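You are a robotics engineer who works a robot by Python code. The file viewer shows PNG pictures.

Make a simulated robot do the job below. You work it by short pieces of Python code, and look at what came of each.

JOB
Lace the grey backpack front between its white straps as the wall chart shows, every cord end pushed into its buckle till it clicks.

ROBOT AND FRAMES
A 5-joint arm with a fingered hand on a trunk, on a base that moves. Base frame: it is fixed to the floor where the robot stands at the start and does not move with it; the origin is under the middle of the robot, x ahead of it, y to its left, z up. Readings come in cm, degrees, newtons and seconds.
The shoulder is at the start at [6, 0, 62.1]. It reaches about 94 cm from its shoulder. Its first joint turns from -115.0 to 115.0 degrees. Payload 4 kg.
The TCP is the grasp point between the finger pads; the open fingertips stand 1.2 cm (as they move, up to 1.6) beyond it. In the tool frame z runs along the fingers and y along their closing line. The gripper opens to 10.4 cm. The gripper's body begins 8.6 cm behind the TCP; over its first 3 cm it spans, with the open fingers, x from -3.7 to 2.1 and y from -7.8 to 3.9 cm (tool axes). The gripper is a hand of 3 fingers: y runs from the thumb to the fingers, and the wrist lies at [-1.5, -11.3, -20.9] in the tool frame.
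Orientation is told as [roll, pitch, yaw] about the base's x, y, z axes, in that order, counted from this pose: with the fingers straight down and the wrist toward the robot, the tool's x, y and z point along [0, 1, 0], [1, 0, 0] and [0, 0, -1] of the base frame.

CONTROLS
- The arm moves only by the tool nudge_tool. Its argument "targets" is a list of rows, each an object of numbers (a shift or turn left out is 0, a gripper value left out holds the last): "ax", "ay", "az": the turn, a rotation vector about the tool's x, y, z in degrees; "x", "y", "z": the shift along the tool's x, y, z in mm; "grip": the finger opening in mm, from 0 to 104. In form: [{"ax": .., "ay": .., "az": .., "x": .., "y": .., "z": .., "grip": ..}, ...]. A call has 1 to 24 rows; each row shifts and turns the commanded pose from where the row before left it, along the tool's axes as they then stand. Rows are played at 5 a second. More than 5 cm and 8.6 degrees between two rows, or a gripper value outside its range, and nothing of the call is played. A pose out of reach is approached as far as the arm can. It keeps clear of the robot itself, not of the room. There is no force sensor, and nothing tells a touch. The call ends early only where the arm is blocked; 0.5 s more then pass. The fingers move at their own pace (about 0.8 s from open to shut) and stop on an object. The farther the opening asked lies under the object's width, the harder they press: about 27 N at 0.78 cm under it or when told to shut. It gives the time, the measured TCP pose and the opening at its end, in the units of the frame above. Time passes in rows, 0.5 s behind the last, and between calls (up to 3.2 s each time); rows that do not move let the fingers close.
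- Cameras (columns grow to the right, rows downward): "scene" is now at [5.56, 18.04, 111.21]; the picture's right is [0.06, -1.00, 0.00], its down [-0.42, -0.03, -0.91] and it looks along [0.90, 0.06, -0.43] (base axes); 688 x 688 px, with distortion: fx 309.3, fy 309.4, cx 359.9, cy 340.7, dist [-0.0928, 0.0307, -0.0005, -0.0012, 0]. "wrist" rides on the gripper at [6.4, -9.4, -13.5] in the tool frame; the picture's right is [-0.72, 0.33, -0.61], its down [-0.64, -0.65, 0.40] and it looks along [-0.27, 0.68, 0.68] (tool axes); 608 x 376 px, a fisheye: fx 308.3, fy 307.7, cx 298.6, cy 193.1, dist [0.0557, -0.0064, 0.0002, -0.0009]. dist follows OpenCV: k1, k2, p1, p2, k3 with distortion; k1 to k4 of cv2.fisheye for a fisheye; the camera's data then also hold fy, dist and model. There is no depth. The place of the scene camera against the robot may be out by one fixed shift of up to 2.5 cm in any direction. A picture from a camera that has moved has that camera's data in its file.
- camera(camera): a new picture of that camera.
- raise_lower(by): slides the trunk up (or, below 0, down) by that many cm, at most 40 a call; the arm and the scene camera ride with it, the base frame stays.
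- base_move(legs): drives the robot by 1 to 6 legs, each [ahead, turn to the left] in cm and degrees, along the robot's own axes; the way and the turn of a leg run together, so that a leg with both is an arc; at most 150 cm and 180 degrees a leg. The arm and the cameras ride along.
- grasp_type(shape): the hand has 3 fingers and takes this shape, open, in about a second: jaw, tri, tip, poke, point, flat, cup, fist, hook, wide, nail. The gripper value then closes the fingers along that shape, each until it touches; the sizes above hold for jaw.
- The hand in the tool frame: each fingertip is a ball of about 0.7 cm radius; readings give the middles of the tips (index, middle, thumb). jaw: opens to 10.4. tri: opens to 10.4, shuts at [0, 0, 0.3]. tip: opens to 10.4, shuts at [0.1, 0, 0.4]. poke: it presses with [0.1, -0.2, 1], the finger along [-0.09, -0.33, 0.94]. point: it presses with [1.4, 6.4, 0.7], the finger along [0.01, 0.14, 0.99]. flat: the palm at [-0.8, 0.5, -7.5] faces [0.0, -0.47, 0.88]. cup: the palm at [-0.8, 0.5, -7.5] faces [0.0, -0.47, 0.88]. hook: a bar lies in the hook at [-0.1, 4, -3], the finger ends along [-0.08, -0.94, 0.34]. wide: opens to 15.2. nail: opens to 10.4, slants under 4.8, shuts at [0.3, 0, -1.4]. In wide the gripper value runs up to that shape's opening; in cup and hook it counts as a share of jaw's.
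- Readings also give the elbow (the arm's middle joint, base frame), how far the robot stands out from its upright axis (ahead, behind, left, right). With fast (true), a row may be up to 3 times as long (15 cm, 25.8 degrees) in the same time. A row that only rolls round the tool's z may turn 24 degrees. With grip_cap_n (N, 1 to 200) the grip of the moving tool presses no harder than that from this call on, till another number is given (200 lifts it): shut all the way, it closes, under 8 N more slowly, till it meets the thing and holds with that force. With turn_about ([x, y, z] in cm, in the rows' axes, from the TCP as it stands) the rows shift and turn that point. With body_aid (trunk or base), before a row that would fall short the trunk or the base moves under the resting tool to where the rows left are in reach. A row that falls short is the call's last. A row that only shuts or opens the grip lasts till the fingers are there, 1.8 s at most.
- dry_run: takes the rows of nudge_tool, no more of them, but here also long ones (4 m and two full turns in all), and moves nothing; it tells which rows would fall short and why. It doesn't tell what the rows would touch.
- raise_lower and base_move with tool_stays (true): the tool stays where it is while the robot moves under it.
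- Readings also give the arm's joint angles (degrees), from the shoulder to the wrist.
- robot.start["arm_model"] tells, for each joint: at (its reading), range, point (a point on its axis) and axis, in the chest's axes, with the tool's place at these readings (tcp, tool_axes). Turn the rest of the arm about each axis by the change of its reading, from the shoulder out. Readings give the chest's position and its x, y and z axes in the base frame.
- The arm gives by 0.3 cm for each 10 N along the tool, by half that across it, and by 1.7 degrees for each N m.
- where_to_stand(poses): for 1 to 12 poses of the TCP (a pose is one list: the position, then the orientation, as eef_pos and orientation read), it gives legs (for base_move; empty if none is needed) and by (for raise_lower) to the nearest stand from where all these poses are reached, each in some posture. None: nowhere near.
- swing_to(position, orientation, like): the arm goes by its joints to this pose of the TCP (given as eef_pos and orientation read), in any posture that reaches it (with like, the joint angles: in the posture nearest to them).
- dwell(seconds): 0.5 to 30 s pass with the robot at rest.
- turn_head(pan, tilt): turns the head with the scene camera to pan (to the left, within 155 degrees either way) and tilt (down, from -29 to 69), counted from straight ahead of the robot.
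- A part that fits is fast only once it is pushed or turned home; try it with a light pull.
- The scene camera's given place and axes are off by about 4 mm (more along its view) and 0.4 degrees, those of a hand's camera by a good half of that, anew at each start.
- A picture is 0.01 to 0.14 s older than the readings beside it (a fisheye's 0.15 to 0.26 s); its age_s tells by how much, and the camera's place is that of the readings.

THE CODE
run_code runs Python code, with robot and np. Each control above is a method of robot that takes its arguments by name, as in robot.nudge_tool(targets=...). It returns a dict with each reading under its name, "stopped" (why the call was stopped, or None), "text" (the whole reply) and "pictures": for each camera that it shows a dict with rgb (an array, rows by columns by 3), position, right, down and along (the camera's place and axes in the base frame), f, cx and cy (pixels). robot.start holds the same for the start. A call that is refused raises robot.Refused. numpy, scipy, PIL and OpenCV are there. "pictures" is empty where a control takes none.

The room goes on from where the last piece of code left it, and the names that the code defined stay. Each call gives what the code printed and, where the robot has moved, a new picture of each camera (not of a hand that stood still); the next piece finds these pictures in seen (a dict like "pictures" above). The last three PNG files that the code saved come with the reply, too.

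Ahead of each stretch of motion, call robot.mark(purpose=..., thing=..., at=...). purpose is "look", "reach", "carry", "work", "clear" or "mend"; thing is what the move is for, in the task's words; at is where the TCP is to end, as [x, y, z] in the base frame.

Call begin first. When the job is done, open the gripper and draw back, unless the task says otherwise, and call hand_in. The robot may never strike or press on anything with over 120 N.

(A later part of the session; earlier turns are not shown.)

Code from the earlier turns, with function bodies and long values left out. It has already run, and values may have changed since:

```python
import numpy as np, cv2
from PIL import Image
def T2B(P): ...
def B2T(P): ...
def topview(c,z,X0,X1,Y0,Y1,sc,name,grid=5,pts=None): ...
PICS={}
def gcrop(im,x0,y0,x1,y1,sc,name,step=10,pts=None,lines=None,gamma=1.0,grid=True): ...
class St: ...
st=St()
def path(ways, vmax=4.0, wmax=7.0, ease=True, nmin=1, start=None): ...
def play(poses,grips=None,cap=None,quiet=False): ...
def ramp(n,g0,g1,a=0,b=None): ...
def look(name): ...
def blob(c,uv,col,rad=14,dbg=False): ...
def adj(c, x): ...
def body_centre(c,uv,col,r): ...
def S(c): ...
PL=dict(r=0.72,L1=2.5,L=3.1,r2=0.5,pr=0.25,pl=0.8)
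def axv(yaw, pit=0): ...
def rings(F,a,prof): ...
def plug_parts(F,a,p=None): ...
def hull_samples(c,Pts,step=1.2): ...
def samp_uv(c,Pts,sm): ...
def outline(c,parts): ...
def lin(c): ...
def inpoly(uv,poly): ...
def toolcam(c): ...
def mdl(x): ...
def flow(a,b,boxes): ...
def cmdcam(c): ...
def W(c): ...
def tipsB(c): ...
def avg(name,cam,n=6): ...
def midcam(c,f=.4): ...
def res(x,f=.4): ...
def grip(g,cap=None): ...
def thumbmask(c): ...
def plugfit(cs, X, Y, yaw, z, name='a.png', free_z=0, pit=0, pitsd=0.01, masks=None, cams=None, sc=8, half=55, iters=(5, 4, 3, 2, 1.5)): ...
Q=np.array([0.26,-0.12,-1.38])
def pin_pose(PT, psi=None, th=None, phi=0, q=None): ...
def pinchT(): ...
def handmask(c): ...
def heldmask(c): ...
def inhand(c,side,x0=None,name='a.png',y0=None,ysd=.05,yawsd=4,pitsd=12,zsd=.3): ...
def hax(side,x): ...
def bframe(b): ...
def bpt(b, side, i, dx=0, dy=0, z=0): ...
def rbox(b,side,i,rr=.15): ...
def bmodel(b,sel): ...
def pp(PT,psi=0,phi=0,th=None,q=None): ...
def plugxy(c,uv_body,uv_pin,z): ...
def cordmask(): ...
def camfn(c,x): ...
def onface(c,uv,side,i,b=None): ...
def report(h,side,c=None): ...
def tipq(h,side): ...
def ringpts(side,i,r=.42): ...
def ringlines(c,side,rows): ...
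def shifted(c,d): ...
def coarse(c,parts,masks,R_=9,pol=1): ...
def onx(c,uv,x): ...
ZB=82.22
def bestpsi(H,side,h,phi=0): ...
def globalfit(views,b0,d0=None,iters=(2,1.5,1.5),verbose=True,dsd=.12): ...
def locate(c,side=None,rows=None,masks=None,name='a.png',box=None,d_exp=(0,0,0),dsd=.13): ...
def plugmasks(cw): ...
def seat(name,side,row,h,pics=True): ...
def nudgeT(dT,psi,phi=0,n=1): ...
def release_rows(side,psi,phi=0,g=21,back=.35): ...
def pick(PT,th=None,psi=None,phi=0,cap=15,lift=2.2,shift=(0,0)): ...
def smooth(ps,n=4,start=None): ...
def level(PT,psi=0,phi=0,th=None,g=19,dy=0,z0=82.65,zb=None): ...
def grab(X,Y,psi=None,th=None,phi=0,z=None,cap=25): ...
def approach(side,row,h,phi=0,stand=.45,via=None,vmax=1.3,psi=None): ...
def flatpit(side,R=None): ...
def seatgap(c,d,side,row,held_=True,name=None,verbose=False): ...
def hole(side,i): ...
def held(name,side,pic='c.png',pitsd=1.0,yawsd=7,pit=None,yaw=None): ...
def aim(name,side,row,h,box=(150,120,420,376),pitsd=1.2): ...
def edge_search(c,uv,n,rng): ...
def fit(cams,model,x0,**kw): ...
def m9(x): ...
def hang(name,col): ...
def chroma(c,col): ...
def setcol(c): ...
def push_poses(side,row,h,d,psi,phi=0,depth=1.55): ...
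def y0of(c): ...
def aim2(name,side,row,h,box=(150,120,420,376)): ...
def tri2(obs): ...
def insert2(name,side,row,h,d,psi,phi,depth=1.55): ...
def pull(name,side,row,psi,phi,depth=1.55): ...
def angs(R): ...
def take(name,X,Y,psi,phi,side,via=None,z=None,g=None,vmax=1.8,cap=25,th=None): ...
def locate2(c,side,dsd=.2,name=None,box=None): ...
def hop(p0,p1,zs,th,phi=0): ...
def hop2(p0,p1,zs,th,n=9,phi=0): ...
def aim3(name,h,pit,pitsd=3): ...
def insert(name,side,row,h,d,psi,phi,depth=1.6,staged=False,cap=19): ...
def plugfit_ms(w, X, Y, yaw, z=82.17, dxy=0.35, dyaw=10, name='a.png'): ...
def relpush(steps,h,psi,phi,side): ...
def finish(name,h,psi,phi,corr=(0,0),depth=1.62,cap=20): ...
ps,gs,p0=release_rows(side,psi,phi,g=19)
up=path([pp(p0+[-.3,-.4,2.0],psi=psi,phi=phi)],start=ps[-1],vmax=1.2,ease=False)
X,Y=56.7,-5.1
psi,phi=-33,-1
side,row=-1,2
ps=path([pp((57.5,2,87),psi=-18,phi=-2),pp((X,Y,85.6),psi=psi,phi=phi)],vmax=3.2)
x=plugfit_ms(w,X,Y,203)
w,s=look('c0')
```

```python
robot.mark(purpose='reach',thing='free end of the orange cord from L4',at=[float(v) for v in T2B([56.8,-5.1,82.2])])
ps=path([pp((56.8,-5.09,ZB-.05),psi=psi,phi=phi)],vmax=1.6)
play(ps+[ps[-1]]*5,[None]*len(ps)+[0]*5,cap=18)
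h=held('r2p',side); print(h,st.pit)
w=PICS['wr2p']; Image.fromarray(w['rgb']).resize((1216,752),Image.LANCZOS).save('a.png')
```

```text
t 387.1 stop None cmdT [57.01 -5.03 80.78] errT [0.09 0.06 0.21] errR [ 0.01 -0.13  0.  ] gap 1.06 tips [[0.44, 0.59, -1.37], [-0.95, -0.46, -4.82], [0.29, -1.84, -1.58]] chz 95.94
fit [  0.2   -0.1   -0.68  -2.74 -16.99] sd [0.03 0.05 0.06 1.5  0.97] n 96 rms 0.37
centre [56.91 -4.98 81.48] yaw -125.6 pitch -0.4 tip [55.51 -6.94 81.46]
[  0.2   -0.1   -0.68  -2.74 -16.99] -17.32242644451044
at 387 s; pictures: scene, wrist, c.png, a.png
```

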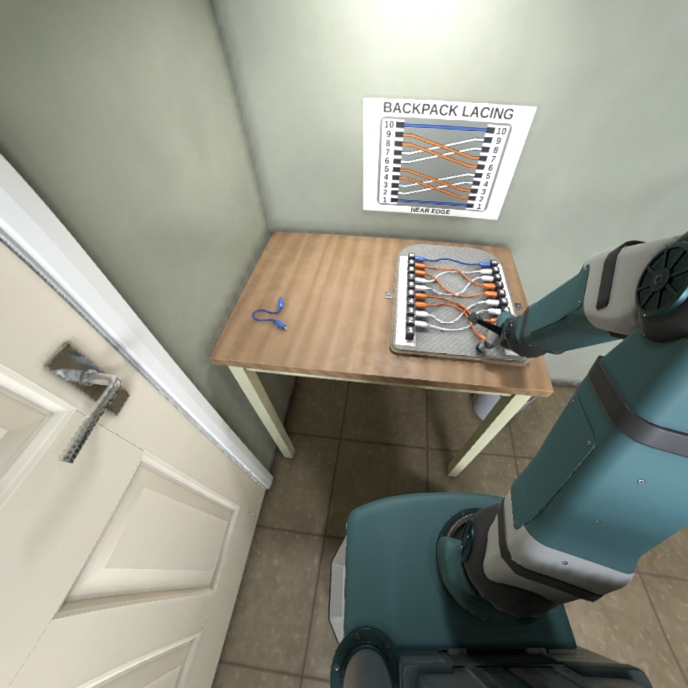

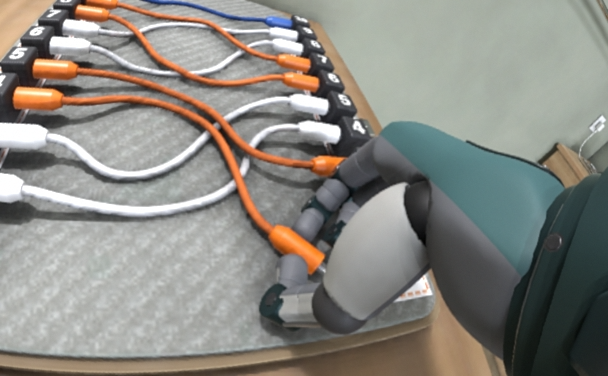

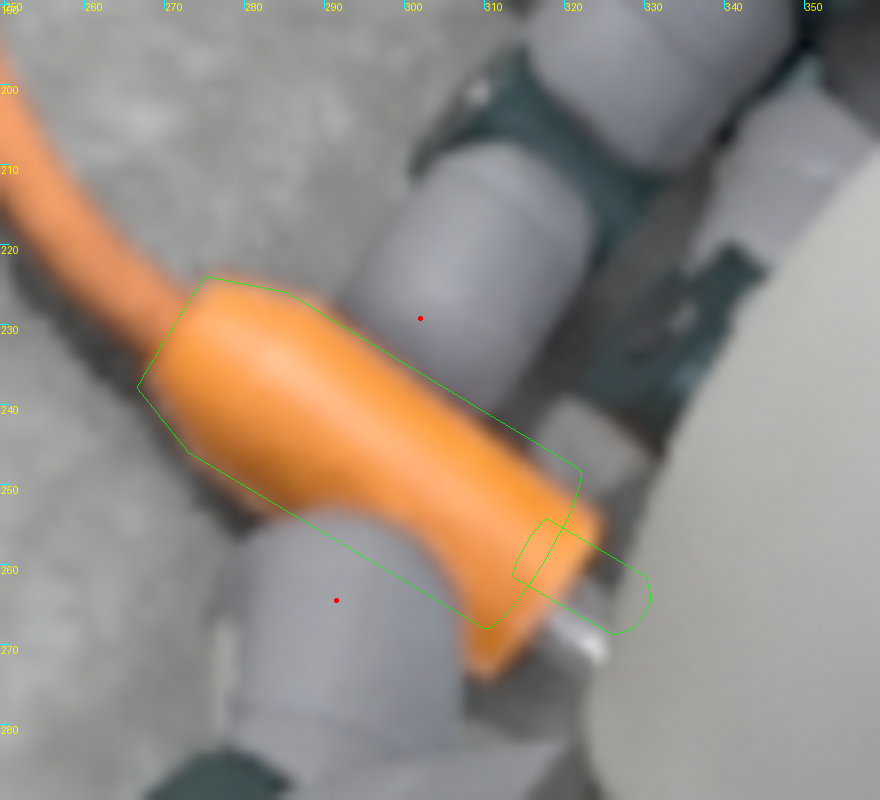

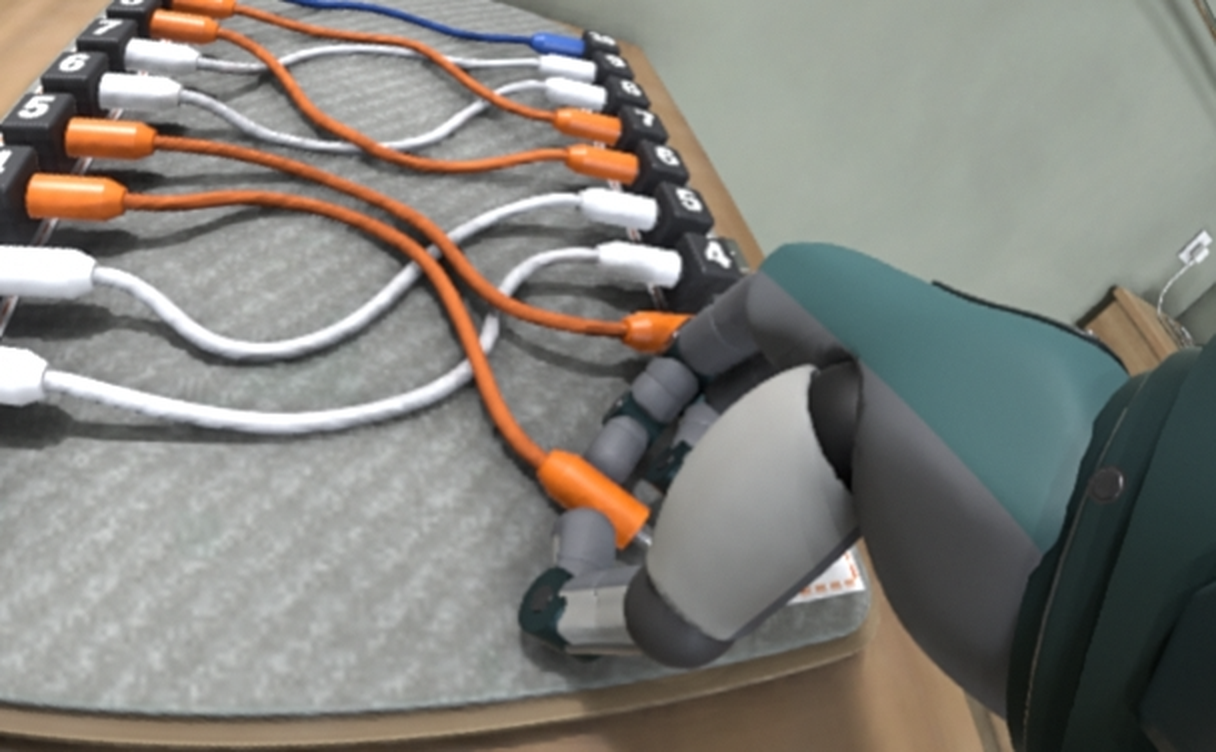

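```python
w=PICS['wr2p']
h=inhand(w,side,[.2,-.5,-1.2,-5,-17],name='c.png',pitsd=2,yawsd=8,zsd=1,y0=y0of(w),ysd=.2); report(h,side); print(h)
robot.mark(purpose='carry',thing='free end of the orange cord from L4',at=[float(v) for v in T2B([57.7,-5.9,82.2])])
psi=-2
ps=path([pp((57.2,-5.45,ZB+.55),psi=-18,phi=-1),pp((57.7,-5.9,ZB+.45),psi=psi,phi=-1)],vmax=1.0,wmax=6.5)
last=[pp((57.7,-5.9,ZB+.15),psi=psi,phi=-1),pp((57.7,-5.9,ZB-.05),psi=psi,phi=-1)]
play(ps+last+[last[-1]],[None]*len(ps)+[17,17,17],cap=18)
w,s=look('r2q')
x=plugfit_ms(w,57.5,-5.9,-95,name='b.png'); print(x, angs(st.R))
Image.fromarray(w['rgb']).resize((1216,752),Image.LANCZOS).save('a.png')
```

```text
fit [  0.25  -0.56  -1.21 -10.64 -16.47] sd [0.04 0.06 0.08 1.56 1.75] n 96 rms 0.25
centre [56.45 -4.81 82.  ] yaw -133.2 pitch -0.7 tip [54.81 -6.57 81.97]
[  0.25  -0.56  -1.21 -10.64 -16.47]
t 389.6 stop None cmdT [57.83 -6.32 80.83] errT [0.23 0.07 0.3 ] errR [ 0.08 -0.2   0.1 ] gap 1.8 tips [[0.52, 1.03, -1.49], [-0.85, -0.29, -5.85], [0.28, -1.99, -1.54]] chz 95.95
fit [ 57.45  -5.88 -92.    82.17  -0.  ] sd [0.01 0.01 0.58 0.   0.01] n 74 rms 0.21
[ 57.45  -5.88 -92.    82.17  -0.  ] (np.float64(-6.68769315509643), np.float64(1.0), np.float64(-2.1172672370918804))
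at 390 s; pictures: scene, wrist, c.png, b.png, a.png
```

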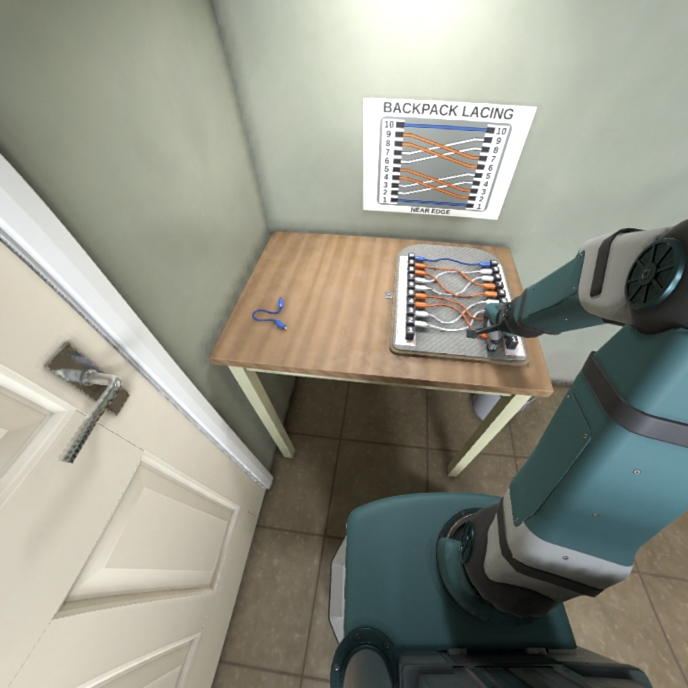

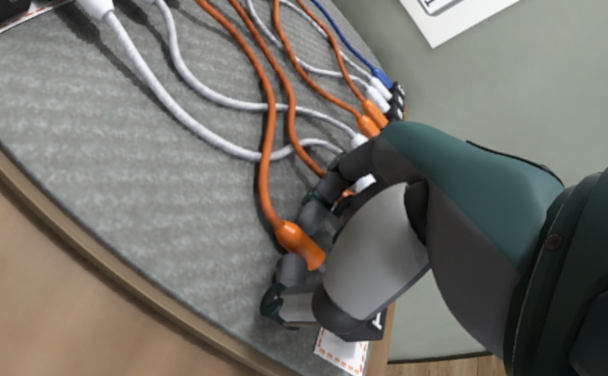

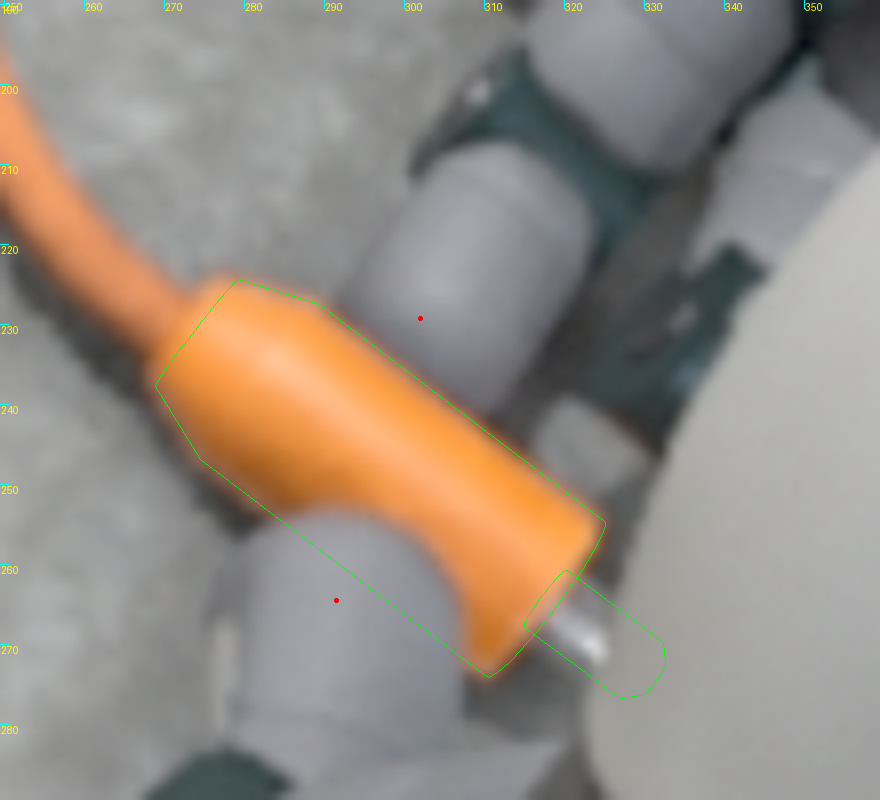

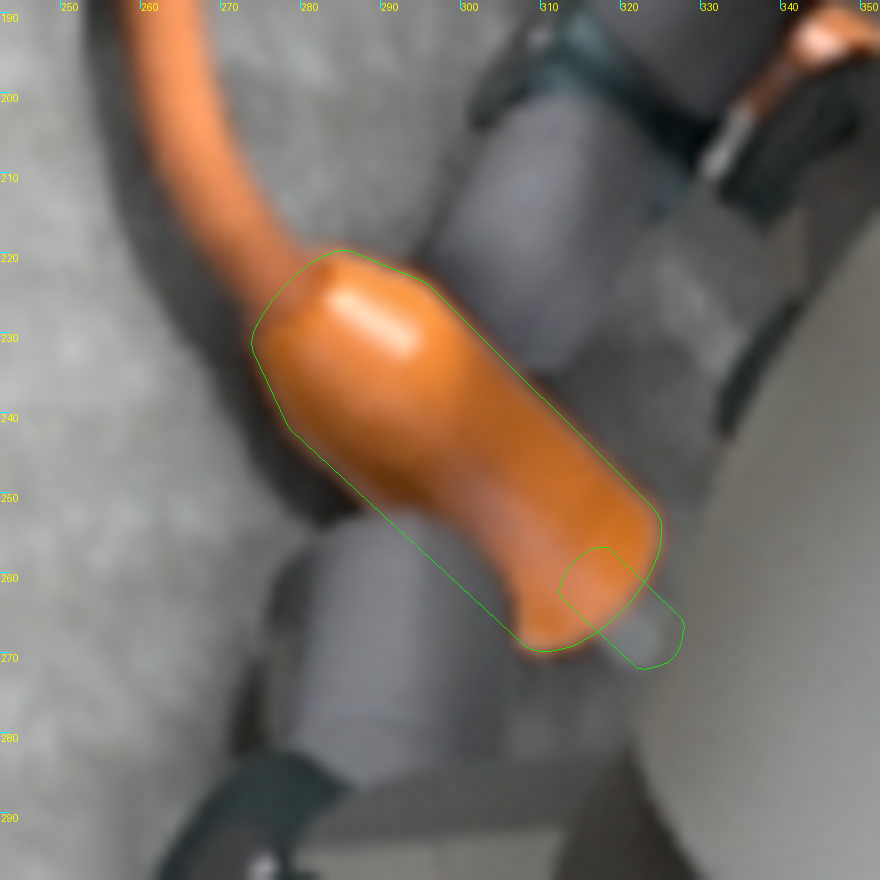

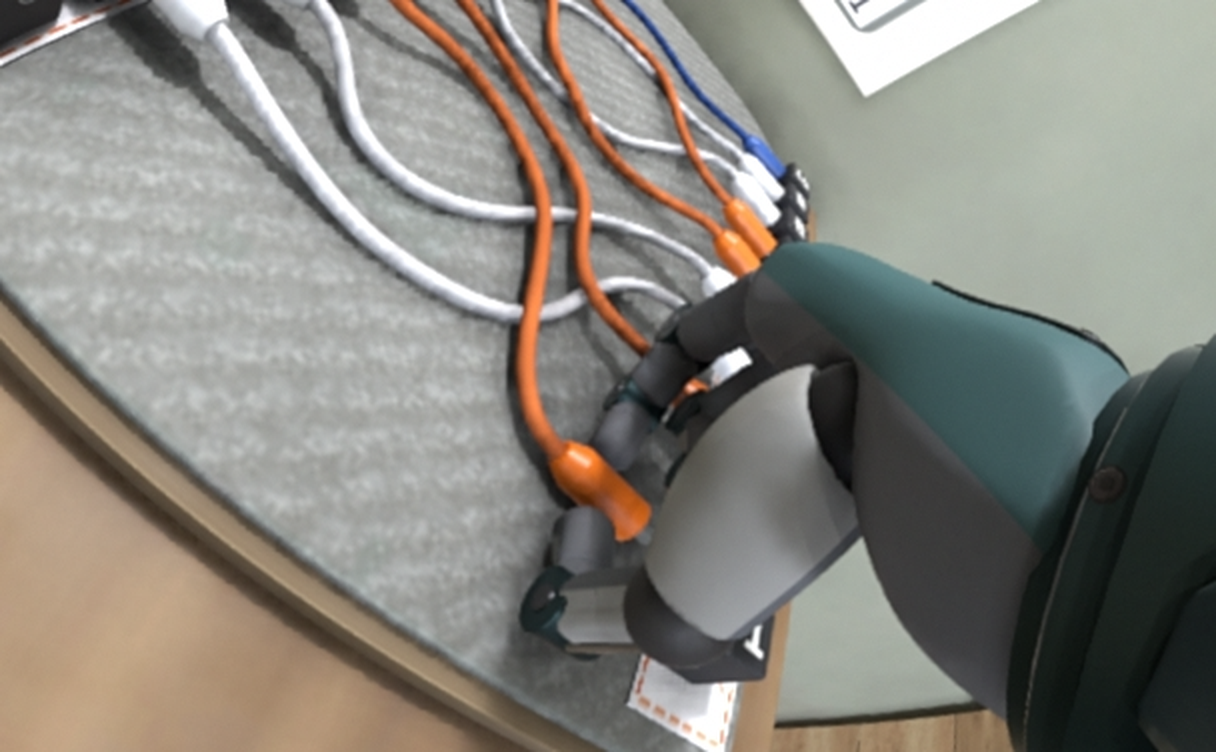

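```python
ks=[k for k in PICS if k.startswith('w') and 'tips' in PICS[k]][-45:]
for k in ks:
    c=PICS[k]; t=c['tips']; print(k, np.round(t[0],2), np.round(t[2],2),'mid %.2f'%((t[0][1]+t[2][1])/2), 'pinch',B2T(c['Pc']+c['Rc']@Q),'err',B2T(c['Pm']-c['Pc']), np.round(angs(c['Rc']),1))
```

```text
wl5ia [ 0.36  0.77 -1.28] [ 0.17 -1.19 -1.56] mid -0.21 pinch [68.2  11.3  83.31] err [ 0.19 -0.5   0.26] [10.   4.  -3.7]
wl5ib [ 0.37  0.84 -1.29] [ 0.47 -1.4  -1.38] mid -0.28 pinch [68.2  10.15 83.31] err [ 0.13  0.12 -0.03] [ 9.   4.  -3.7]
wocv [ 0.24  2.27 -1.42] [ 0.26 -2.41 -1.47] mid -0.07 pinch [73.31 49.6  83.7 ] err [ 0.1  -0.14  0.14] [-3.4  1.  41.5]
woch [ 0.54  0.96 -1.45] [ 0.29 -1.18 -1.61] mid -0.11 pinch [73.27 49.6  80.6 ] err [0.23 0.1  0.06] [-1.   1.  38.3]
wocd [ 0.37  0.87 -1.37] [ 0.29 -1.18 -1.61] mid -0.15 pinch [ 58.   25.  101.6] err [ 0.16 -0.03 -0.05] [-1.   0.  26.6]
wocd2 [ 0.37  0.87 -1.37] [ 0.29 -1.18 -1.61] mid -0.15 pinch [ 58.   25.  101.6] err [ 0.16 -0.03 -0.05] [-1.   0.  26.6]
wocl [ 0.42  0.94 -1.54] [ 0.4  -1.26 -1.51] mid -0.16 pinch [ 55.1  -4.2 103.3] err [ 0.04 -0.09 -0.09] [-1.   0.  -8.3]
wocm [ 0.42  0.94 -1.54] [ 0.35 -1.17 -1.62] mid -0.11 pinch [64.6  7.  83.3] err [ 0.16  0.01 -0.05] [ 4.   3.  -0.9]
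wl4l [ 0.32  1.45 -1.41] [ 0.45 -1.66 -1.63] mid -0.10 pinch [64.6   7.   82.25] err [0.25 0.03 0.15] [ 6.3  4.  -3.6]
wl4h [ 0.45  0.9  -1.43] [ 0.36 -1.18 -1.63] mid -0.14 pinch [64.63  6.93 82.24] err [ 0.13 -0.03  0.22] [ 7.5  4.  -5. ]
wl4b [ 0.55  0.69 -1.2 ] [ 0.1  -1.33 -1.51] mid -0.32 pinch [65.09  9.24 83.26] err [ 0.04  0.12 -0.04] [ 6.4  4.  -1.3]
wl4c [ 0.55  0.69 -1.2 ] [ 0.1  -1.33 -1.51] mid -0.32 pinch [65.09  9.24 83.26] err [ 0.04  0.12 -0.04] [ 6.4  4.  -1.3]
wl4d [ 0.36  0.74 -1.3 ] [ 0.15 -1.39 -1.4 ] mid -0.32 pinch [65.09  9.24 83.26] err [ 0.23 -0.05 -0.01] [ 6.4  4.  -1.3]
wl4e [ 0.36  0.74 -1.3 ] [ 0.15 -1.39 -1.4 ] mid -0.32 pinch [65.09  9.24 83.26] err [ 0.23 -0.05 -0.01] [ 6.4  4.  -1.3]
wl4f [ 0.41  0.73 -1.25] [-0.05 -1.32 -1.53] mid -0.30 pinch [65.47  9.18 83.12] err [ 0.14 -0.   -0.04] [ 8.5  4.  -3.9]
wl4l2 [ 0.32  1.7  -1.36] [ 0.18 -1.66 -1.64] mid 0.02 pinch [64.2   6.8  82.24] err [ 0.18 -0.02  0.02] [ 7.3  1.  -5.9]
wl4h2 [ 0.41  0.9  -1.39] [ 0.33 -1.33 -1.6 ] mid -0.22 pinch [64.23  6.85 82.16] err [ 0.23 -0.15  0.2 ] [ 7.4  1.  -5.9]
wl4g [ 0.33  0.93 -1.41] [ 0.21 -1.3  -1.58] mid -0.18 pinch [65.17  9.2  83.25] err [ 0.15 -0.05 -0.11] [ 8.2  4.  -3.5]
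wl4ia [ 0.32  0.79 -1.42] [ 0.07 -1.11 -1.57] mid -0.16 pinch [65.04 11.28 83.34] err [ 0.09 -0.52  0.05] [10.   4.  -3.3]
wl4ib [ 0.44  0.8  -1.3 ] [ 0.3  -1.31 -1.42] mid -0.26 pinch [65.04 10.16 83.34] err [0.26 0.17 0.1 ] [ 9.1  4.  -3.4]
wl3h [ 0.42  0.91 -1.5 ] [ 0.36 -1.31 -1.7 ] mid -0.20 pinch [57.36  8.5  82.16] err [ 0.18 -0.02  0.08] [ 7.4  1.  -3.4]
wl3b [ 0.33  0.91 -1.3 ] [ 0.3  -1.34 -1.5 ] mid -0.22 pinch [61.96  9.31 83.3 ] err [ 0.11 -0.18  0.04] [ 7.4  4.  -2.1]
wl3ia [ 0.35  0.78 -1.35] [ 0.1  -1.3  -1.56] mid -0.26 pinch [61.97 11.25 83.14] err [ 0.19 -0.5   0.3 ] [ 9.2  4.  -1.9]
wl3ib [ 0.35  0.78 -1.35] [ 0.3  -1.44 -1.39] mid -0.33 pinch [61.97 10.13 83.14] err [0.23 0.14 0.26] [ 8.2  4.  -2. ]
wl2v [ 0.24  2.1  -1.25] [ 0.14 -2.17 -1.54] mid -0.03 pinch [54.98  3.83 85.  ] err [ 0.28  0.18 -0.  ] [ 6.8  1.  -8.4]
wl2h [ 0.35  0.97 -1.47] [ 0.35 -1.35 -1.65] mid -0.19 pinch [54.78  3.33 82.17] err [ 0.21 -0.01  0.14] [ 4.8  1.  -6.4]
wl2b [ 0.35  0.88 -1.36] [ 0.28 -1.29 -1.51] mid -0.21 pinch [58.83  9.35 83.13] err [ 0.13 -0.28  0.07] [ 7.9  4.  -2.1]
wl2c [ 0.35  0.88 -1.36] [ 0.28 -1.29 -1.51] mid -0.21 pinch [58.83  9.35 83.13] err [ 0.13 -0.28  0.07] [ 7.9  4.  -2.1]
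wl2d [ 0.49  0.8  -1.38] [ 0.13 -1.27 -1.53] mid -0.23 pinch [59.03  9.   83.02] err [ 0.12 -0.    0.04] [10.2  4.  -5.3]
wl2l [ 0.31  1.8  -1.32] [ 0.26 -1.76 -1.67] mid 0.02 pinch [57.8   7.4  82.24] err [ 0.31 -0.07  0.09] [ 7.5  1.  -4.9]
wl2h2 [ 0.38  1.16 -1.51] [ 0.21 -1.03 -1.72] mid 0.06 pinch [57.94  7.67 82.16] err [ 0.2  -0.09  0.02] [ 7.3  1.  -4.4]
wl2g [ 0.4   1.   -1.38] [ 0.19 -1.26 -1.55] mid -0.13 pinch [58.77  8.98 83.12] err [ 0.1  -0.28  0.08] [ 8.3  4.  -3.1]
wl2ia [ 0.3   0.81 -1.42] [ 0.   -1.07 -1.63] mid -0.13 pinch [58.67 11.03 83.13] err [-0.   -0.44  0.17] [10.3  4.  -2.9]
wl2ib [ 0.45  0.86 -1.36] [ 0.1  -1.3  -1.53] mid -0.22 pinch [58.67  9.91 83.13] err [ 0.17 -0.07  0.05] [ 9.3  4.  -3. ]
wl2l2 [ 0.2   1.8  -1.37] [ 0.36 -1.94 -1.63] mid -0.07 pinch [57.7   7.1  82.26] err [ 0.26 -0.05  0.13] [ 6.8  1.  -4.4]
wl2h3 [ 0.39  0.99 -1.53] [ 0.38 -1.12 -1.75] mid -0.07 pinch [57.85  6.72 82.16] err [ 0.18 -0.06  0.09] [ 6.5  1.  -4.4]
wl2j [ 0.29  1.03 -1.38] [ 0.18 -1.11 -1.59] mid -0.04 pinch [58.8   9.2  83.24] err [ 0.19 -0.17  0.05] [ 7.2  4.  -1.5]
wl2k [ 0.29  1.03 -1.38] [ 0.33 -1.1  -1.55] mid -0.04 pinch [58.83  9.88 83.22] err [-0.03 -0.02  0.08] [ 7.9  4.  -1.5]
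wl2nm [ 0.29  1.03 -1.38] [ 0.12 -1.1  -1.59] mid -0.04 pinch [58.85 10.61 83.22] err [ 0.07 -0.31  0.18] [ 8.6  4.  -1.4]
wl2na [ 0.29  1.03 -1.38] [ 0.12 -1.1  -1.59] mid -0.04 pinch [58.73 11.41 83.28] err [ 0.06 -0.62  0.11] [ 9.3  4.  -1.4]
wl2nb [ 0.29  1.03 -1.38] [ 0.39 -1.29 -1.52] mid -0.13 pinch [58.73 10.31 83.28] err [0.19 0.11 0.1 ] [ 8.3  4.  -1.4]
wr2v [ 0.21  2.14 -1.43] [ 0.14 -2.33 -1.43] mid -0.09 pinch [56.7 -5.1 85.6] err [0.19 0.05 0.  ] [ 17.3   1.  -32.7]
wc0 [ 0.21  2.14 -1.43] [ 0.14 -2.33 -1.43] mid -0.09 pinch [56.7 -5.1 85.6] err [0.19 0.05 0.  ] [ 17.3   1.  -32.7]
wr2p [ 0.44  0.59 -1.37] [ 0.29 -1.84 -1.58] mid -0.62 pinch [56.8  -5.09 82.17] err [0.09 0.06 0.21] [ 17.3   1.  -32.7]
wr2q [ 0.52  1.03 -1.49] [ 0.28 -1.99 -1.54] mid -0.48 pinch [57.7  -5.9  82.17] err [0.23 0.07 0.3 ] [-6.7  1.  -2.1]
at 390 s; pictures: none, as the robot has not moved
```

```python
robot.mark(purpose='reach',thing='free end of the orange cord from L4',at=[float(v) for v in T2B([57.4,-5.75,82.2])])
ps=[pp((57.4,-5.78,ZB+.22),psi=psi,phi=-1),pp((57.36,-5.75,ZB+.08),psi=psi,phi=-1),pp((57.36,-5.75,ZB-.03),psi=psi,phi=-1)]
play(ps+[ps[-1]]*3,[None]*3+[0]*3,cap=18)
w,s=look('r2h'); st.pit=flatpit(side)
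h=inhand(w,side,[.27,-.1,-1.38,0,st.pit],name='c.png',pitsd=1.5,yawsd=7,zsd=1,y0=y0of(w),ysd=.1); report(h,side); print(h,st.pit, bestpsi(hole(side,row),side,h,-4))
```

```text
t 391.7 stop None cmdT [57.49 -6.17 80.85] errT [ 0.34 -0.09  0.25] errR [ 0.  -0.3 -0.1] gap 0.67 tips [[0.8, 0.83, -1.41], [-0.79, -0.4, -5.57], [0.21, -1.07, -1.56]] chz 95.95
fit [ 0.27 -0.07 -1.28 13.49  6.57] sd [0.04 0.07 0.08 0.92 1.12] n 85 rms 0.29
centre [57.41 -5.75 82.09] yaw -78.6 pitch 0.1 tip [57.89 -8.11 82.09]
[ 0.27 -0.07 -1.28 13.49  6.57] 6.611204339795169 (np.float64(-10.561680552095998), np.float64(4.8204144274198155))
at 392 s; pictures: scene, wrist, c.png
```

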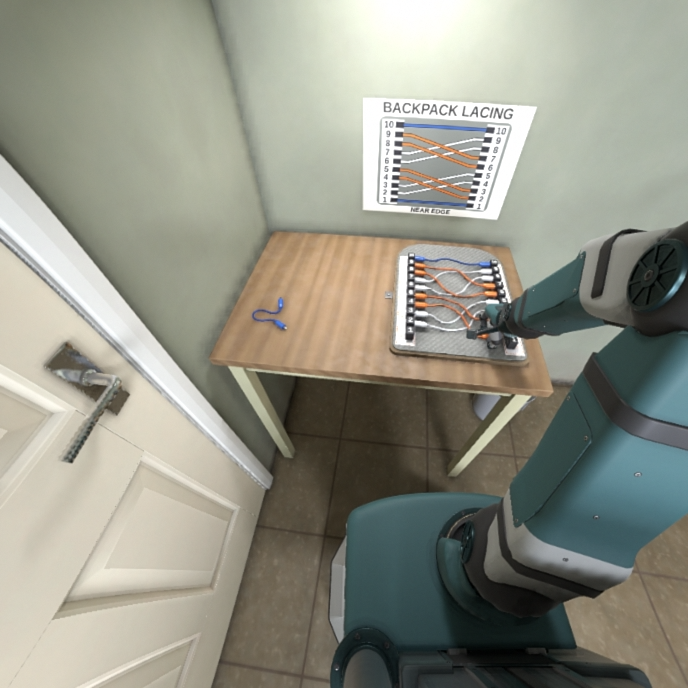

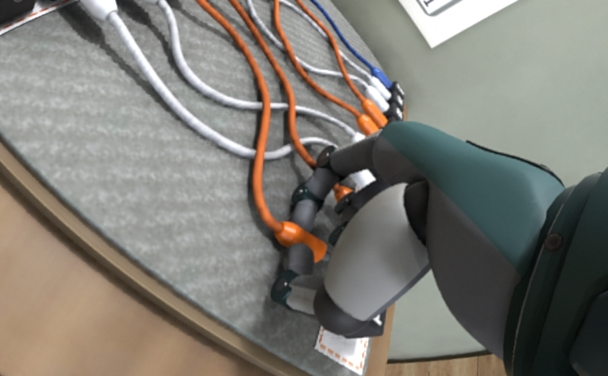

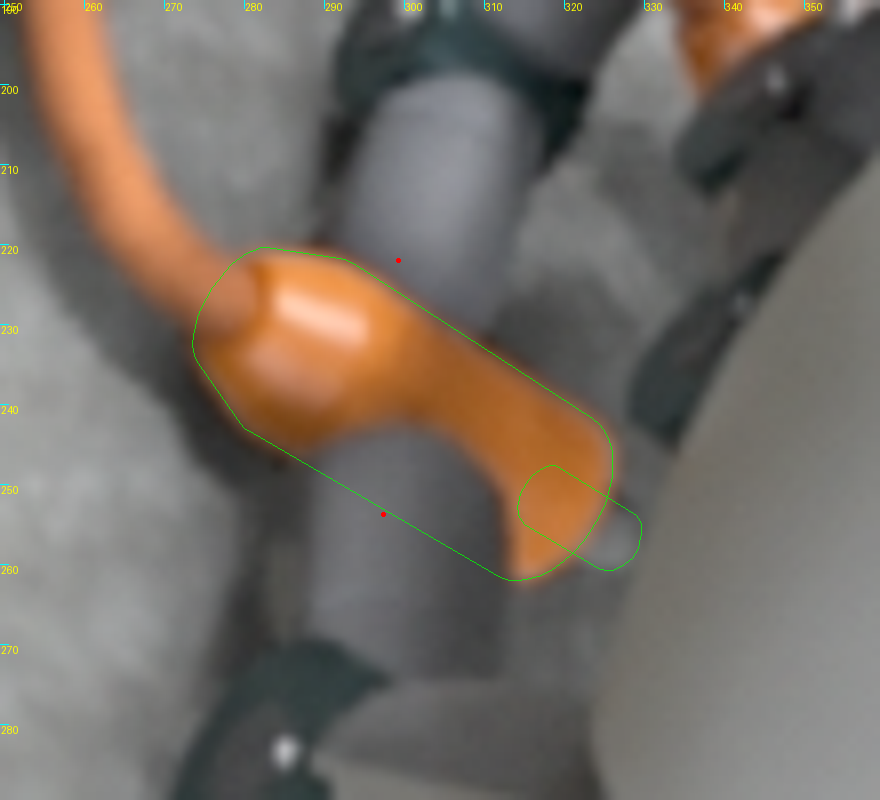

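```python
ks=[k for k in PICS if k.startswith('wr') and 'tips' in PICS[k]]
for k in ks:
    c=PICS[k]; t=c['tips']; p=B2T(c['Pc']+c['Rc']@Q)
    if p[2]<82.6: print(k, np.round(t[0],2), np.round(t[2],2),'mid %.2f'%((t[0][1]+t[2][1])/2), 'pinch',p,'err',B2T(c['Pm']-c['Pc']), np.round(angs(c['Rc']),1))
w=PICS['wr2h']; gcrop(w['rgb'],230,110,430,350,4,'a.png',grid=False,gamma=.6)
```

```text
wr7l [ 0.31  1.76 -1.58] [ 0.22 -2.31 -1.59] mid -0.28 pinch [74.5  -6.45 82.22] err [-0.18  0.14  0.16] [-6.7  4.  -2.8]
wr7h [ 0.33  0.79 -1.44] [ 0.24 -1.35 -1.54] mid -0.28 pinch [74.5  -5.85 82.19] err [-0.03 -0.05  0.22] [-6.2  4.  -2.7]
wr6h [ 0.36  0.92 -1.46] [ 0.23 -1.29 -1.7 ] mid -0.18 pinch [67.82 -3.78 82.24] err [0.08 0.02 0.15] [-5.6  4.  -2.4]
wr10h [ 0.24  1.1  -1.43] [ 0.26 -1.5  -1.51] mid -0.20 pinch [89.1  -3.05 82.22] err [-0.03 -0.02  0.21] [-2.8 -0.  -2. ]
wr5h [ 0.36  0.87 -1.42] [ 0.21 -1.2  -1.63] mid -0.16 pinch [67.8   0.25 82.24] err [0.13 0.2  0.18] [-5.4  4.   3.6]
wr2p [ 0.44  0.59 -1.37] [ 0.29 -1.84 -1.58] mid -0.62 pinch [56.8  -5.09 82.17] err [0.09 0.06 0.21] [ 17.3   1.  -32.7]
wr2q [ 0.52  1.03 -1.49] [ 0.28 -1.99 -1.54] mid -0.48 pinch [57.7  -5.9  82.17] err [0.23 0.07 0.3 ] [-6.7  1.  -2.1]
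wr2h [ 0.8   0.83 -1.41] [ 0.21 -1.07 -1.56] mid -0.12 pinch [57.36 -5.75 82.19] err [ 0.34 -0.09  0.25] [-6.6  1.  -2.1]
at 392 s; pictures: a.png
```

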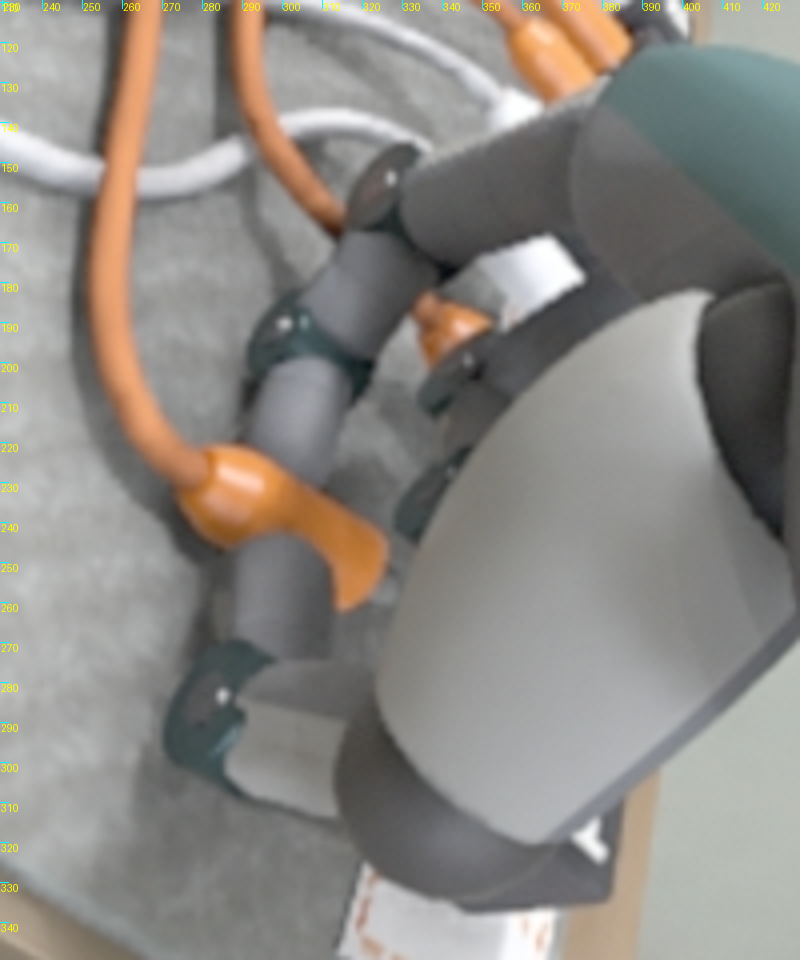

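```python
robot.mark(purpose='mend',thing='askew grip on the orange plug',at=[float(v) for v in T2B([57.4,-5.8,82.6])])
ps=[pp((57.38,-5.78,ZB+.1),psi=psi,phi=-2),pp((57.4,-5.8,ZB+.45),psi=psi,phi=-3)]
play(ps+[ps[-1]],[20,20,20],cap=17)
w,s=look('r2l')
x=plugfit_ms(w,57.4,-5.8,-88,name='b.png'); print(x, angs(st.R))
```

```text
t 392.8 stop None cmdT [57.57 -6.23 81.34] errT [ 0.15 -0.21 -0.07] errR [-0.05  0.2  -0.1 ] gap 2.14 tips [[0.42, 1.73, -1.4], [-0.74, -0.4, -4.87], [0.2, -1.84, -1.48]] chz 95.94
fit [ 57.63  -5.86 -74.15  82.17   0.  ] sd [0.01 0.02 0.57 0.   0.01] n 88 rms 0.33
[ 57.63  -5.86 -74.15  82.17   0.  ] (np.float64(-6.93296169786703), np.float64(3.0000000000000004), np.float64(-2.3651273594588815))
at 393 s; pictures: scene, wrist, b.png
```

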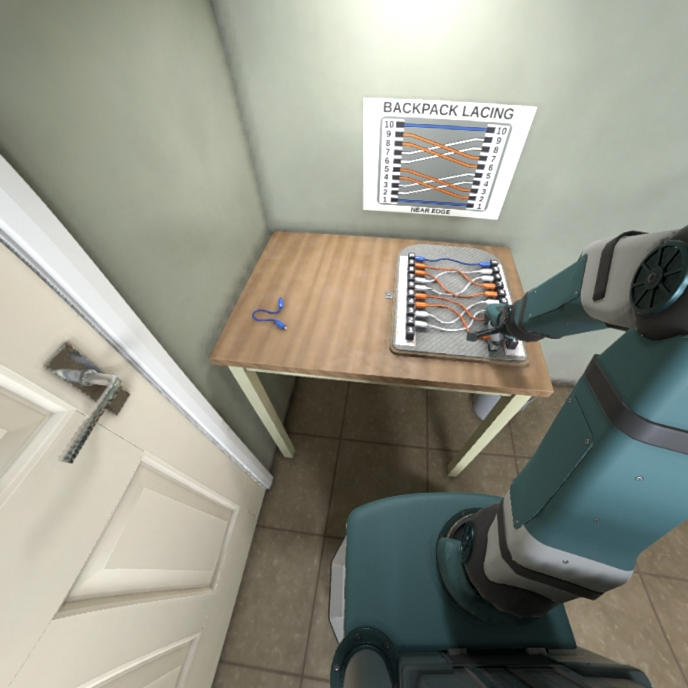

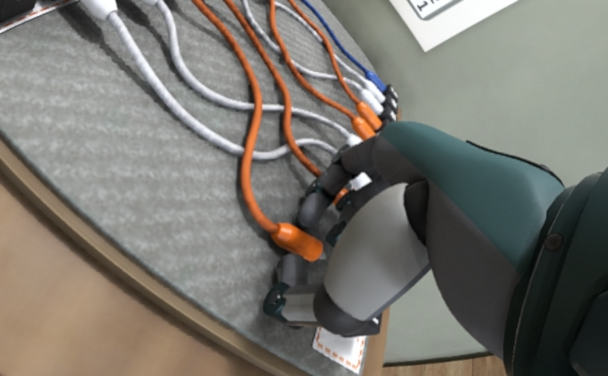

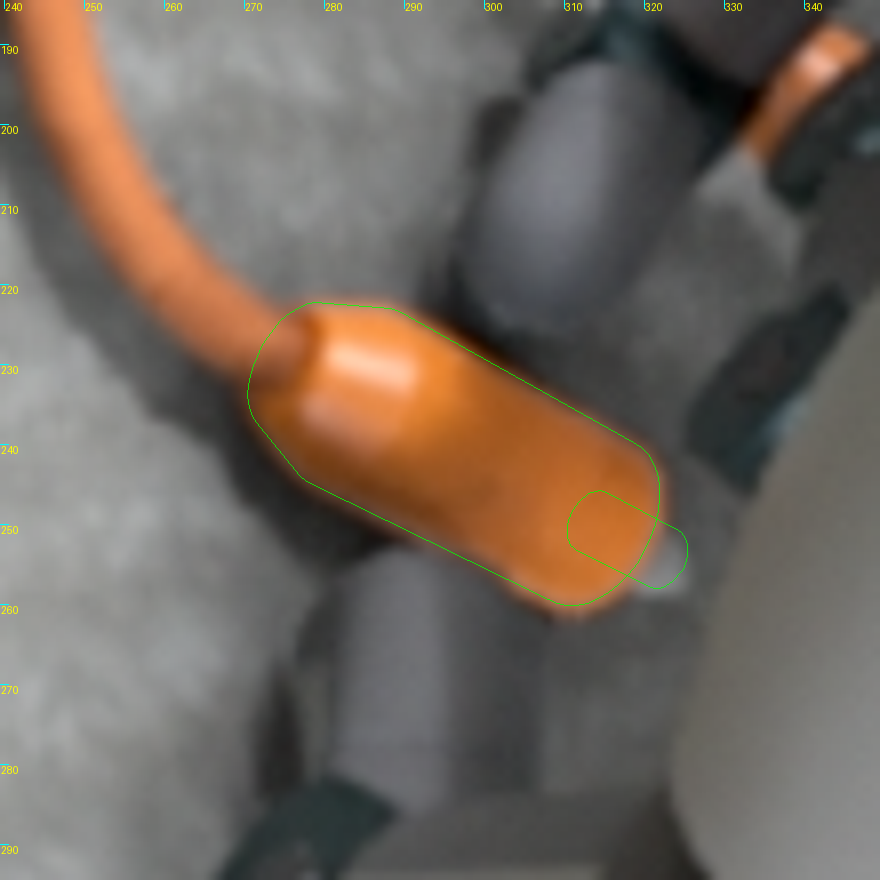

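```python
robot.mark(purpose='mend',thing='askew grip on the orange plug',at=[float(v) for v in T2B([56.3,-5.9,82.3])])
ps=[pp((57.0,-5.9,ZB+.3),psi=psi,phi=-3),pp((56.5,-5.9,ZB+.2),psi=psi,phi=-3),pp((56.2,-5.9,ZB+.18),psi=psi,phi=-3)]
play(ps+[ps[-1]],[17,15,15,15],cap=17)
w,s=look('r2m')
x=plugfit_ms(w,56.4,-5.8,-88,name='b.png'); print(x, angs(st.R))
```

```text
t 394.0 stop None cmdT [56.37 -6.34 81.07] errT [ 0.17 -0.07  0.09] errR [ 0.16  0.29 -0.09] gap 1.43 tips [[0.3, 1.36, -1.37], [-0.93, -0.36, -4.59], [0.27, -1.52, -1.54]] chz 95.95
fit [ 56.61  -5.96 -86.75  82.17   0.  ] sd [0.01 0.01 0.62 0.   0.01] n 67 rms 0.19
[ 56.61  -5.96 -86.75  82.17   0.  ] (np.float64(-7.243045618490473), np.float64(3.0), np.float64(-2.3816298223631236))
at 394 s; pictures: scene, wrist, b.png
```

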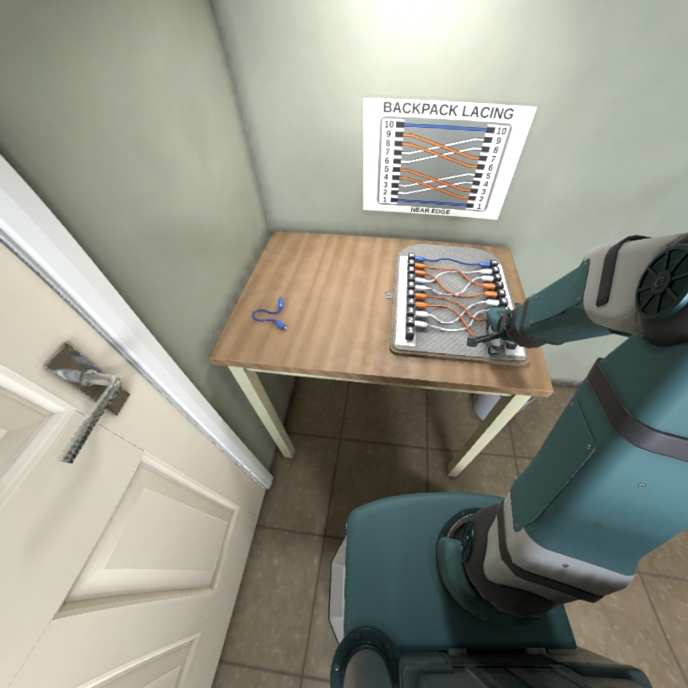

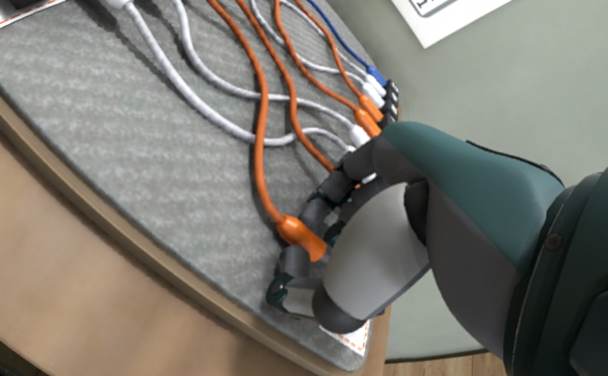

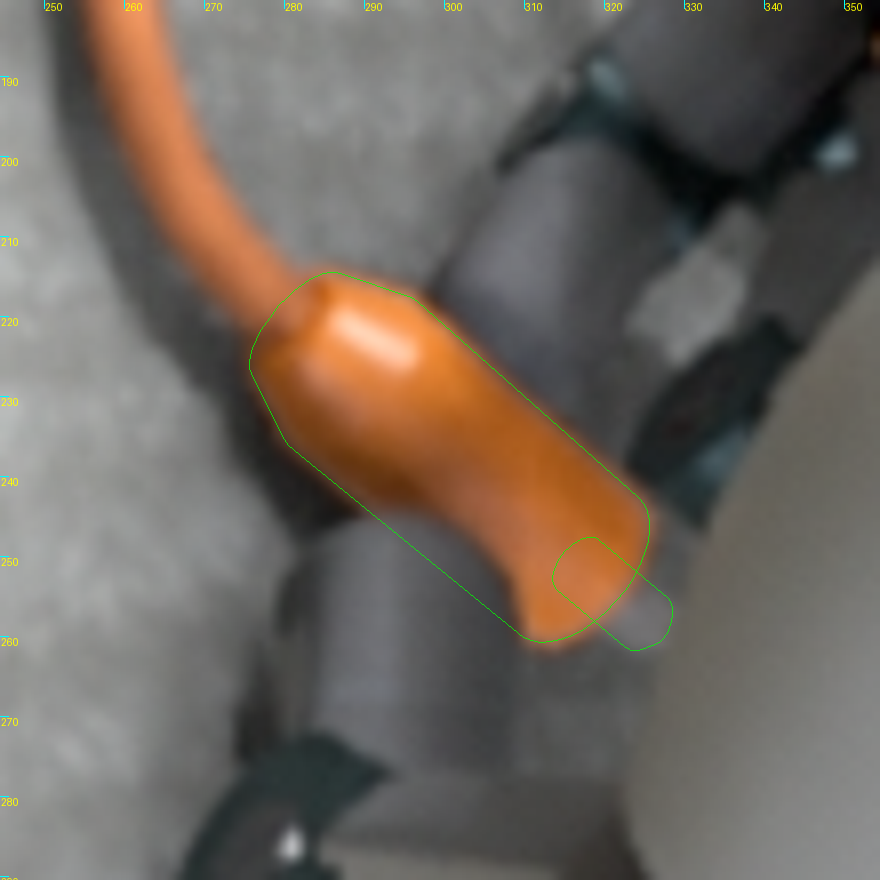

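```python
robot.mark(purpose='reach',thing='free end of the orange cord from L4',at=[float(v) for v in T2B([56.3,-5.95,82.2])])
p=pp((56.3,-5.95,ZB-.03),psi=psi,phi=-3)
play([p]*4,[None,0,0,0],cap=18)
w,s=look('r2h2'); st.pit=flatpit(side)
h=inhand(w,side,[.27,-.1,-1.38,0,st.pit],name='c.png',pitsd=1.5,yawsd=7,zsd=1,y0=y0of(w),ysd=.1); report(h,side); print(h,st.pit, bestpsi(hole(side,row),side,h,-4))
```

```text
t 395.3 stop None cmdT [56.47 -6.39 80.86] errT [ 0.29 -0.1   0.1 ] errR [ 0.19  0.19 -0.19] gap 0.97 tips [[0.34, 1.09, -1.42], [-0.93, -0.41, -5.22], [0.24, -1.12, -1.65]] chz 95.95
fit [ 0.42  0.05 -1.5   5.37  7.88] sd [0.04 0.06 0.08 1.08 1.16] n 89 rms 0.23
centre [56.47 -5.79 82.29] yaw -86.7 pitch -0.3 tip [56.61 -8.19 82.28]
[ 0.42  0.05 -1.5   5.37  7.88] 7.282429086156757 (np.float64(-4.535130639983691), np.float64(1.0804668716478096))
at 395 s; pictures: scene, wrist, c.png
```

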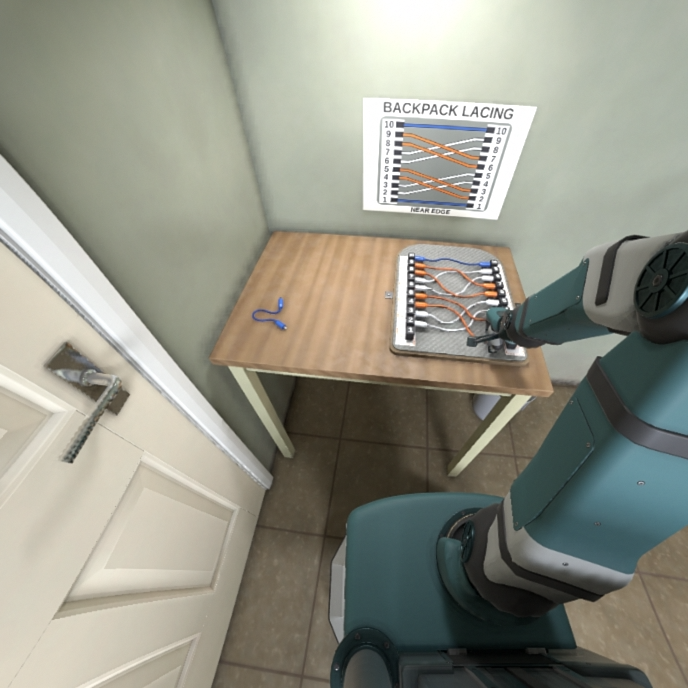

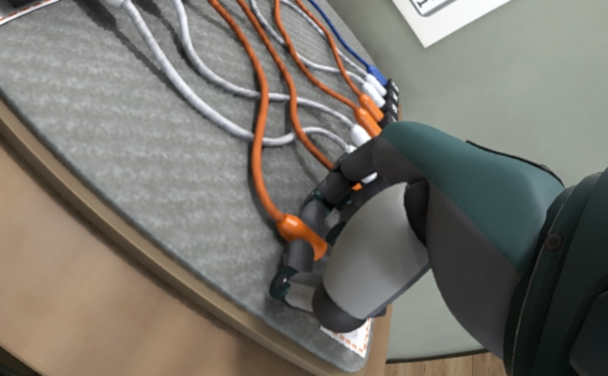

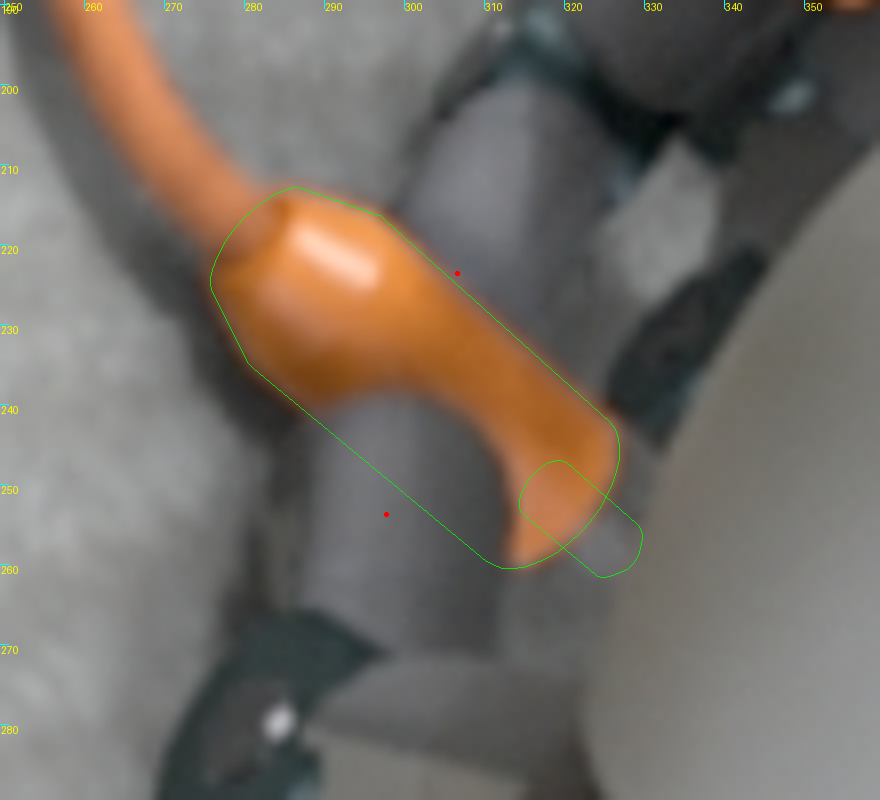

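```python
phi=-4; psi=-4.3
H=hole(side,row); q=tipq(h,side); print(H, st.pit); PIT=h[4]
robot.mark(purpose='carry',thing='orange cord end to buckle R2',at=[float(v) for v in T2B(H+[0,2.8,0])])
t0=B2T(st.P+st.R@q)
ps=[pp(t0+[.15,0,.75],psi=-3,phi=-3.5,q=q),pp(H+[-1.1,1.6,.2],psi=psi,phi=phi,q=q),pp(H+[-.15,1.2,.08],psi=psi,phi=phi,q=q),pp(H+[-.05,.8,.05],psi=psi,phi=phi,q=q),pp(H+[-.05,.5,.05],psi=psi,phi=phi,q=q)]
play(ps,cap=19)
h,d,h2=aim3('r2b',h,PIT); print(h,h2,d)
w=PICS['wr2b']; gcrop(w['rgb'],230,130,430,350,4,'a.png',grid=False,gamma=.6)
```

```text
[ 58.91 -10.02  83.06] 7.282429086156757
t 396.6 stop None cmdT [58.82 -7.7  81.72] errT [0.17 0.13 0.03] errR [ 0.03 -0.2   0.  ] gap 0.8 tips [[0.42, 0.98, -1.46], [-0.96, -0.28, -5.81], [0.31, -1.12, -1.57]] chz 95.95
fit [ 0.42 -0.04 -1.45  2.51  7.98] sd [0.03 0.04 0.05 1.3  1.39] n 88 rms 0.17
fit [ 0.41 -0.03 -1.44  2.29  7.73] sd [0.06 0.11 0.13 2.06 2.46] n 88 rms 0.16
offset [-0.04 -0.01 -0.13] sd [0.03 0.06 0.06] n 102 rms 0.23
tip-hole [-0.21  0.61 -0.22] yaw err -1.7 pitch -1.4 [-2.6  0.5]
tip-hole [-0.21  0.6  -0.23] yaw err -1.9 pitch -1.1 [-2.6  0.8]
[ 0.42 -0.04 -1.45  2.51  7.98] [ 0.41 -0.03 -1.44  2.29  7.73] [ 0.04  0.11 -0.21]
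at 397 s; pictures: scene, wrist, b.png, a.png
```

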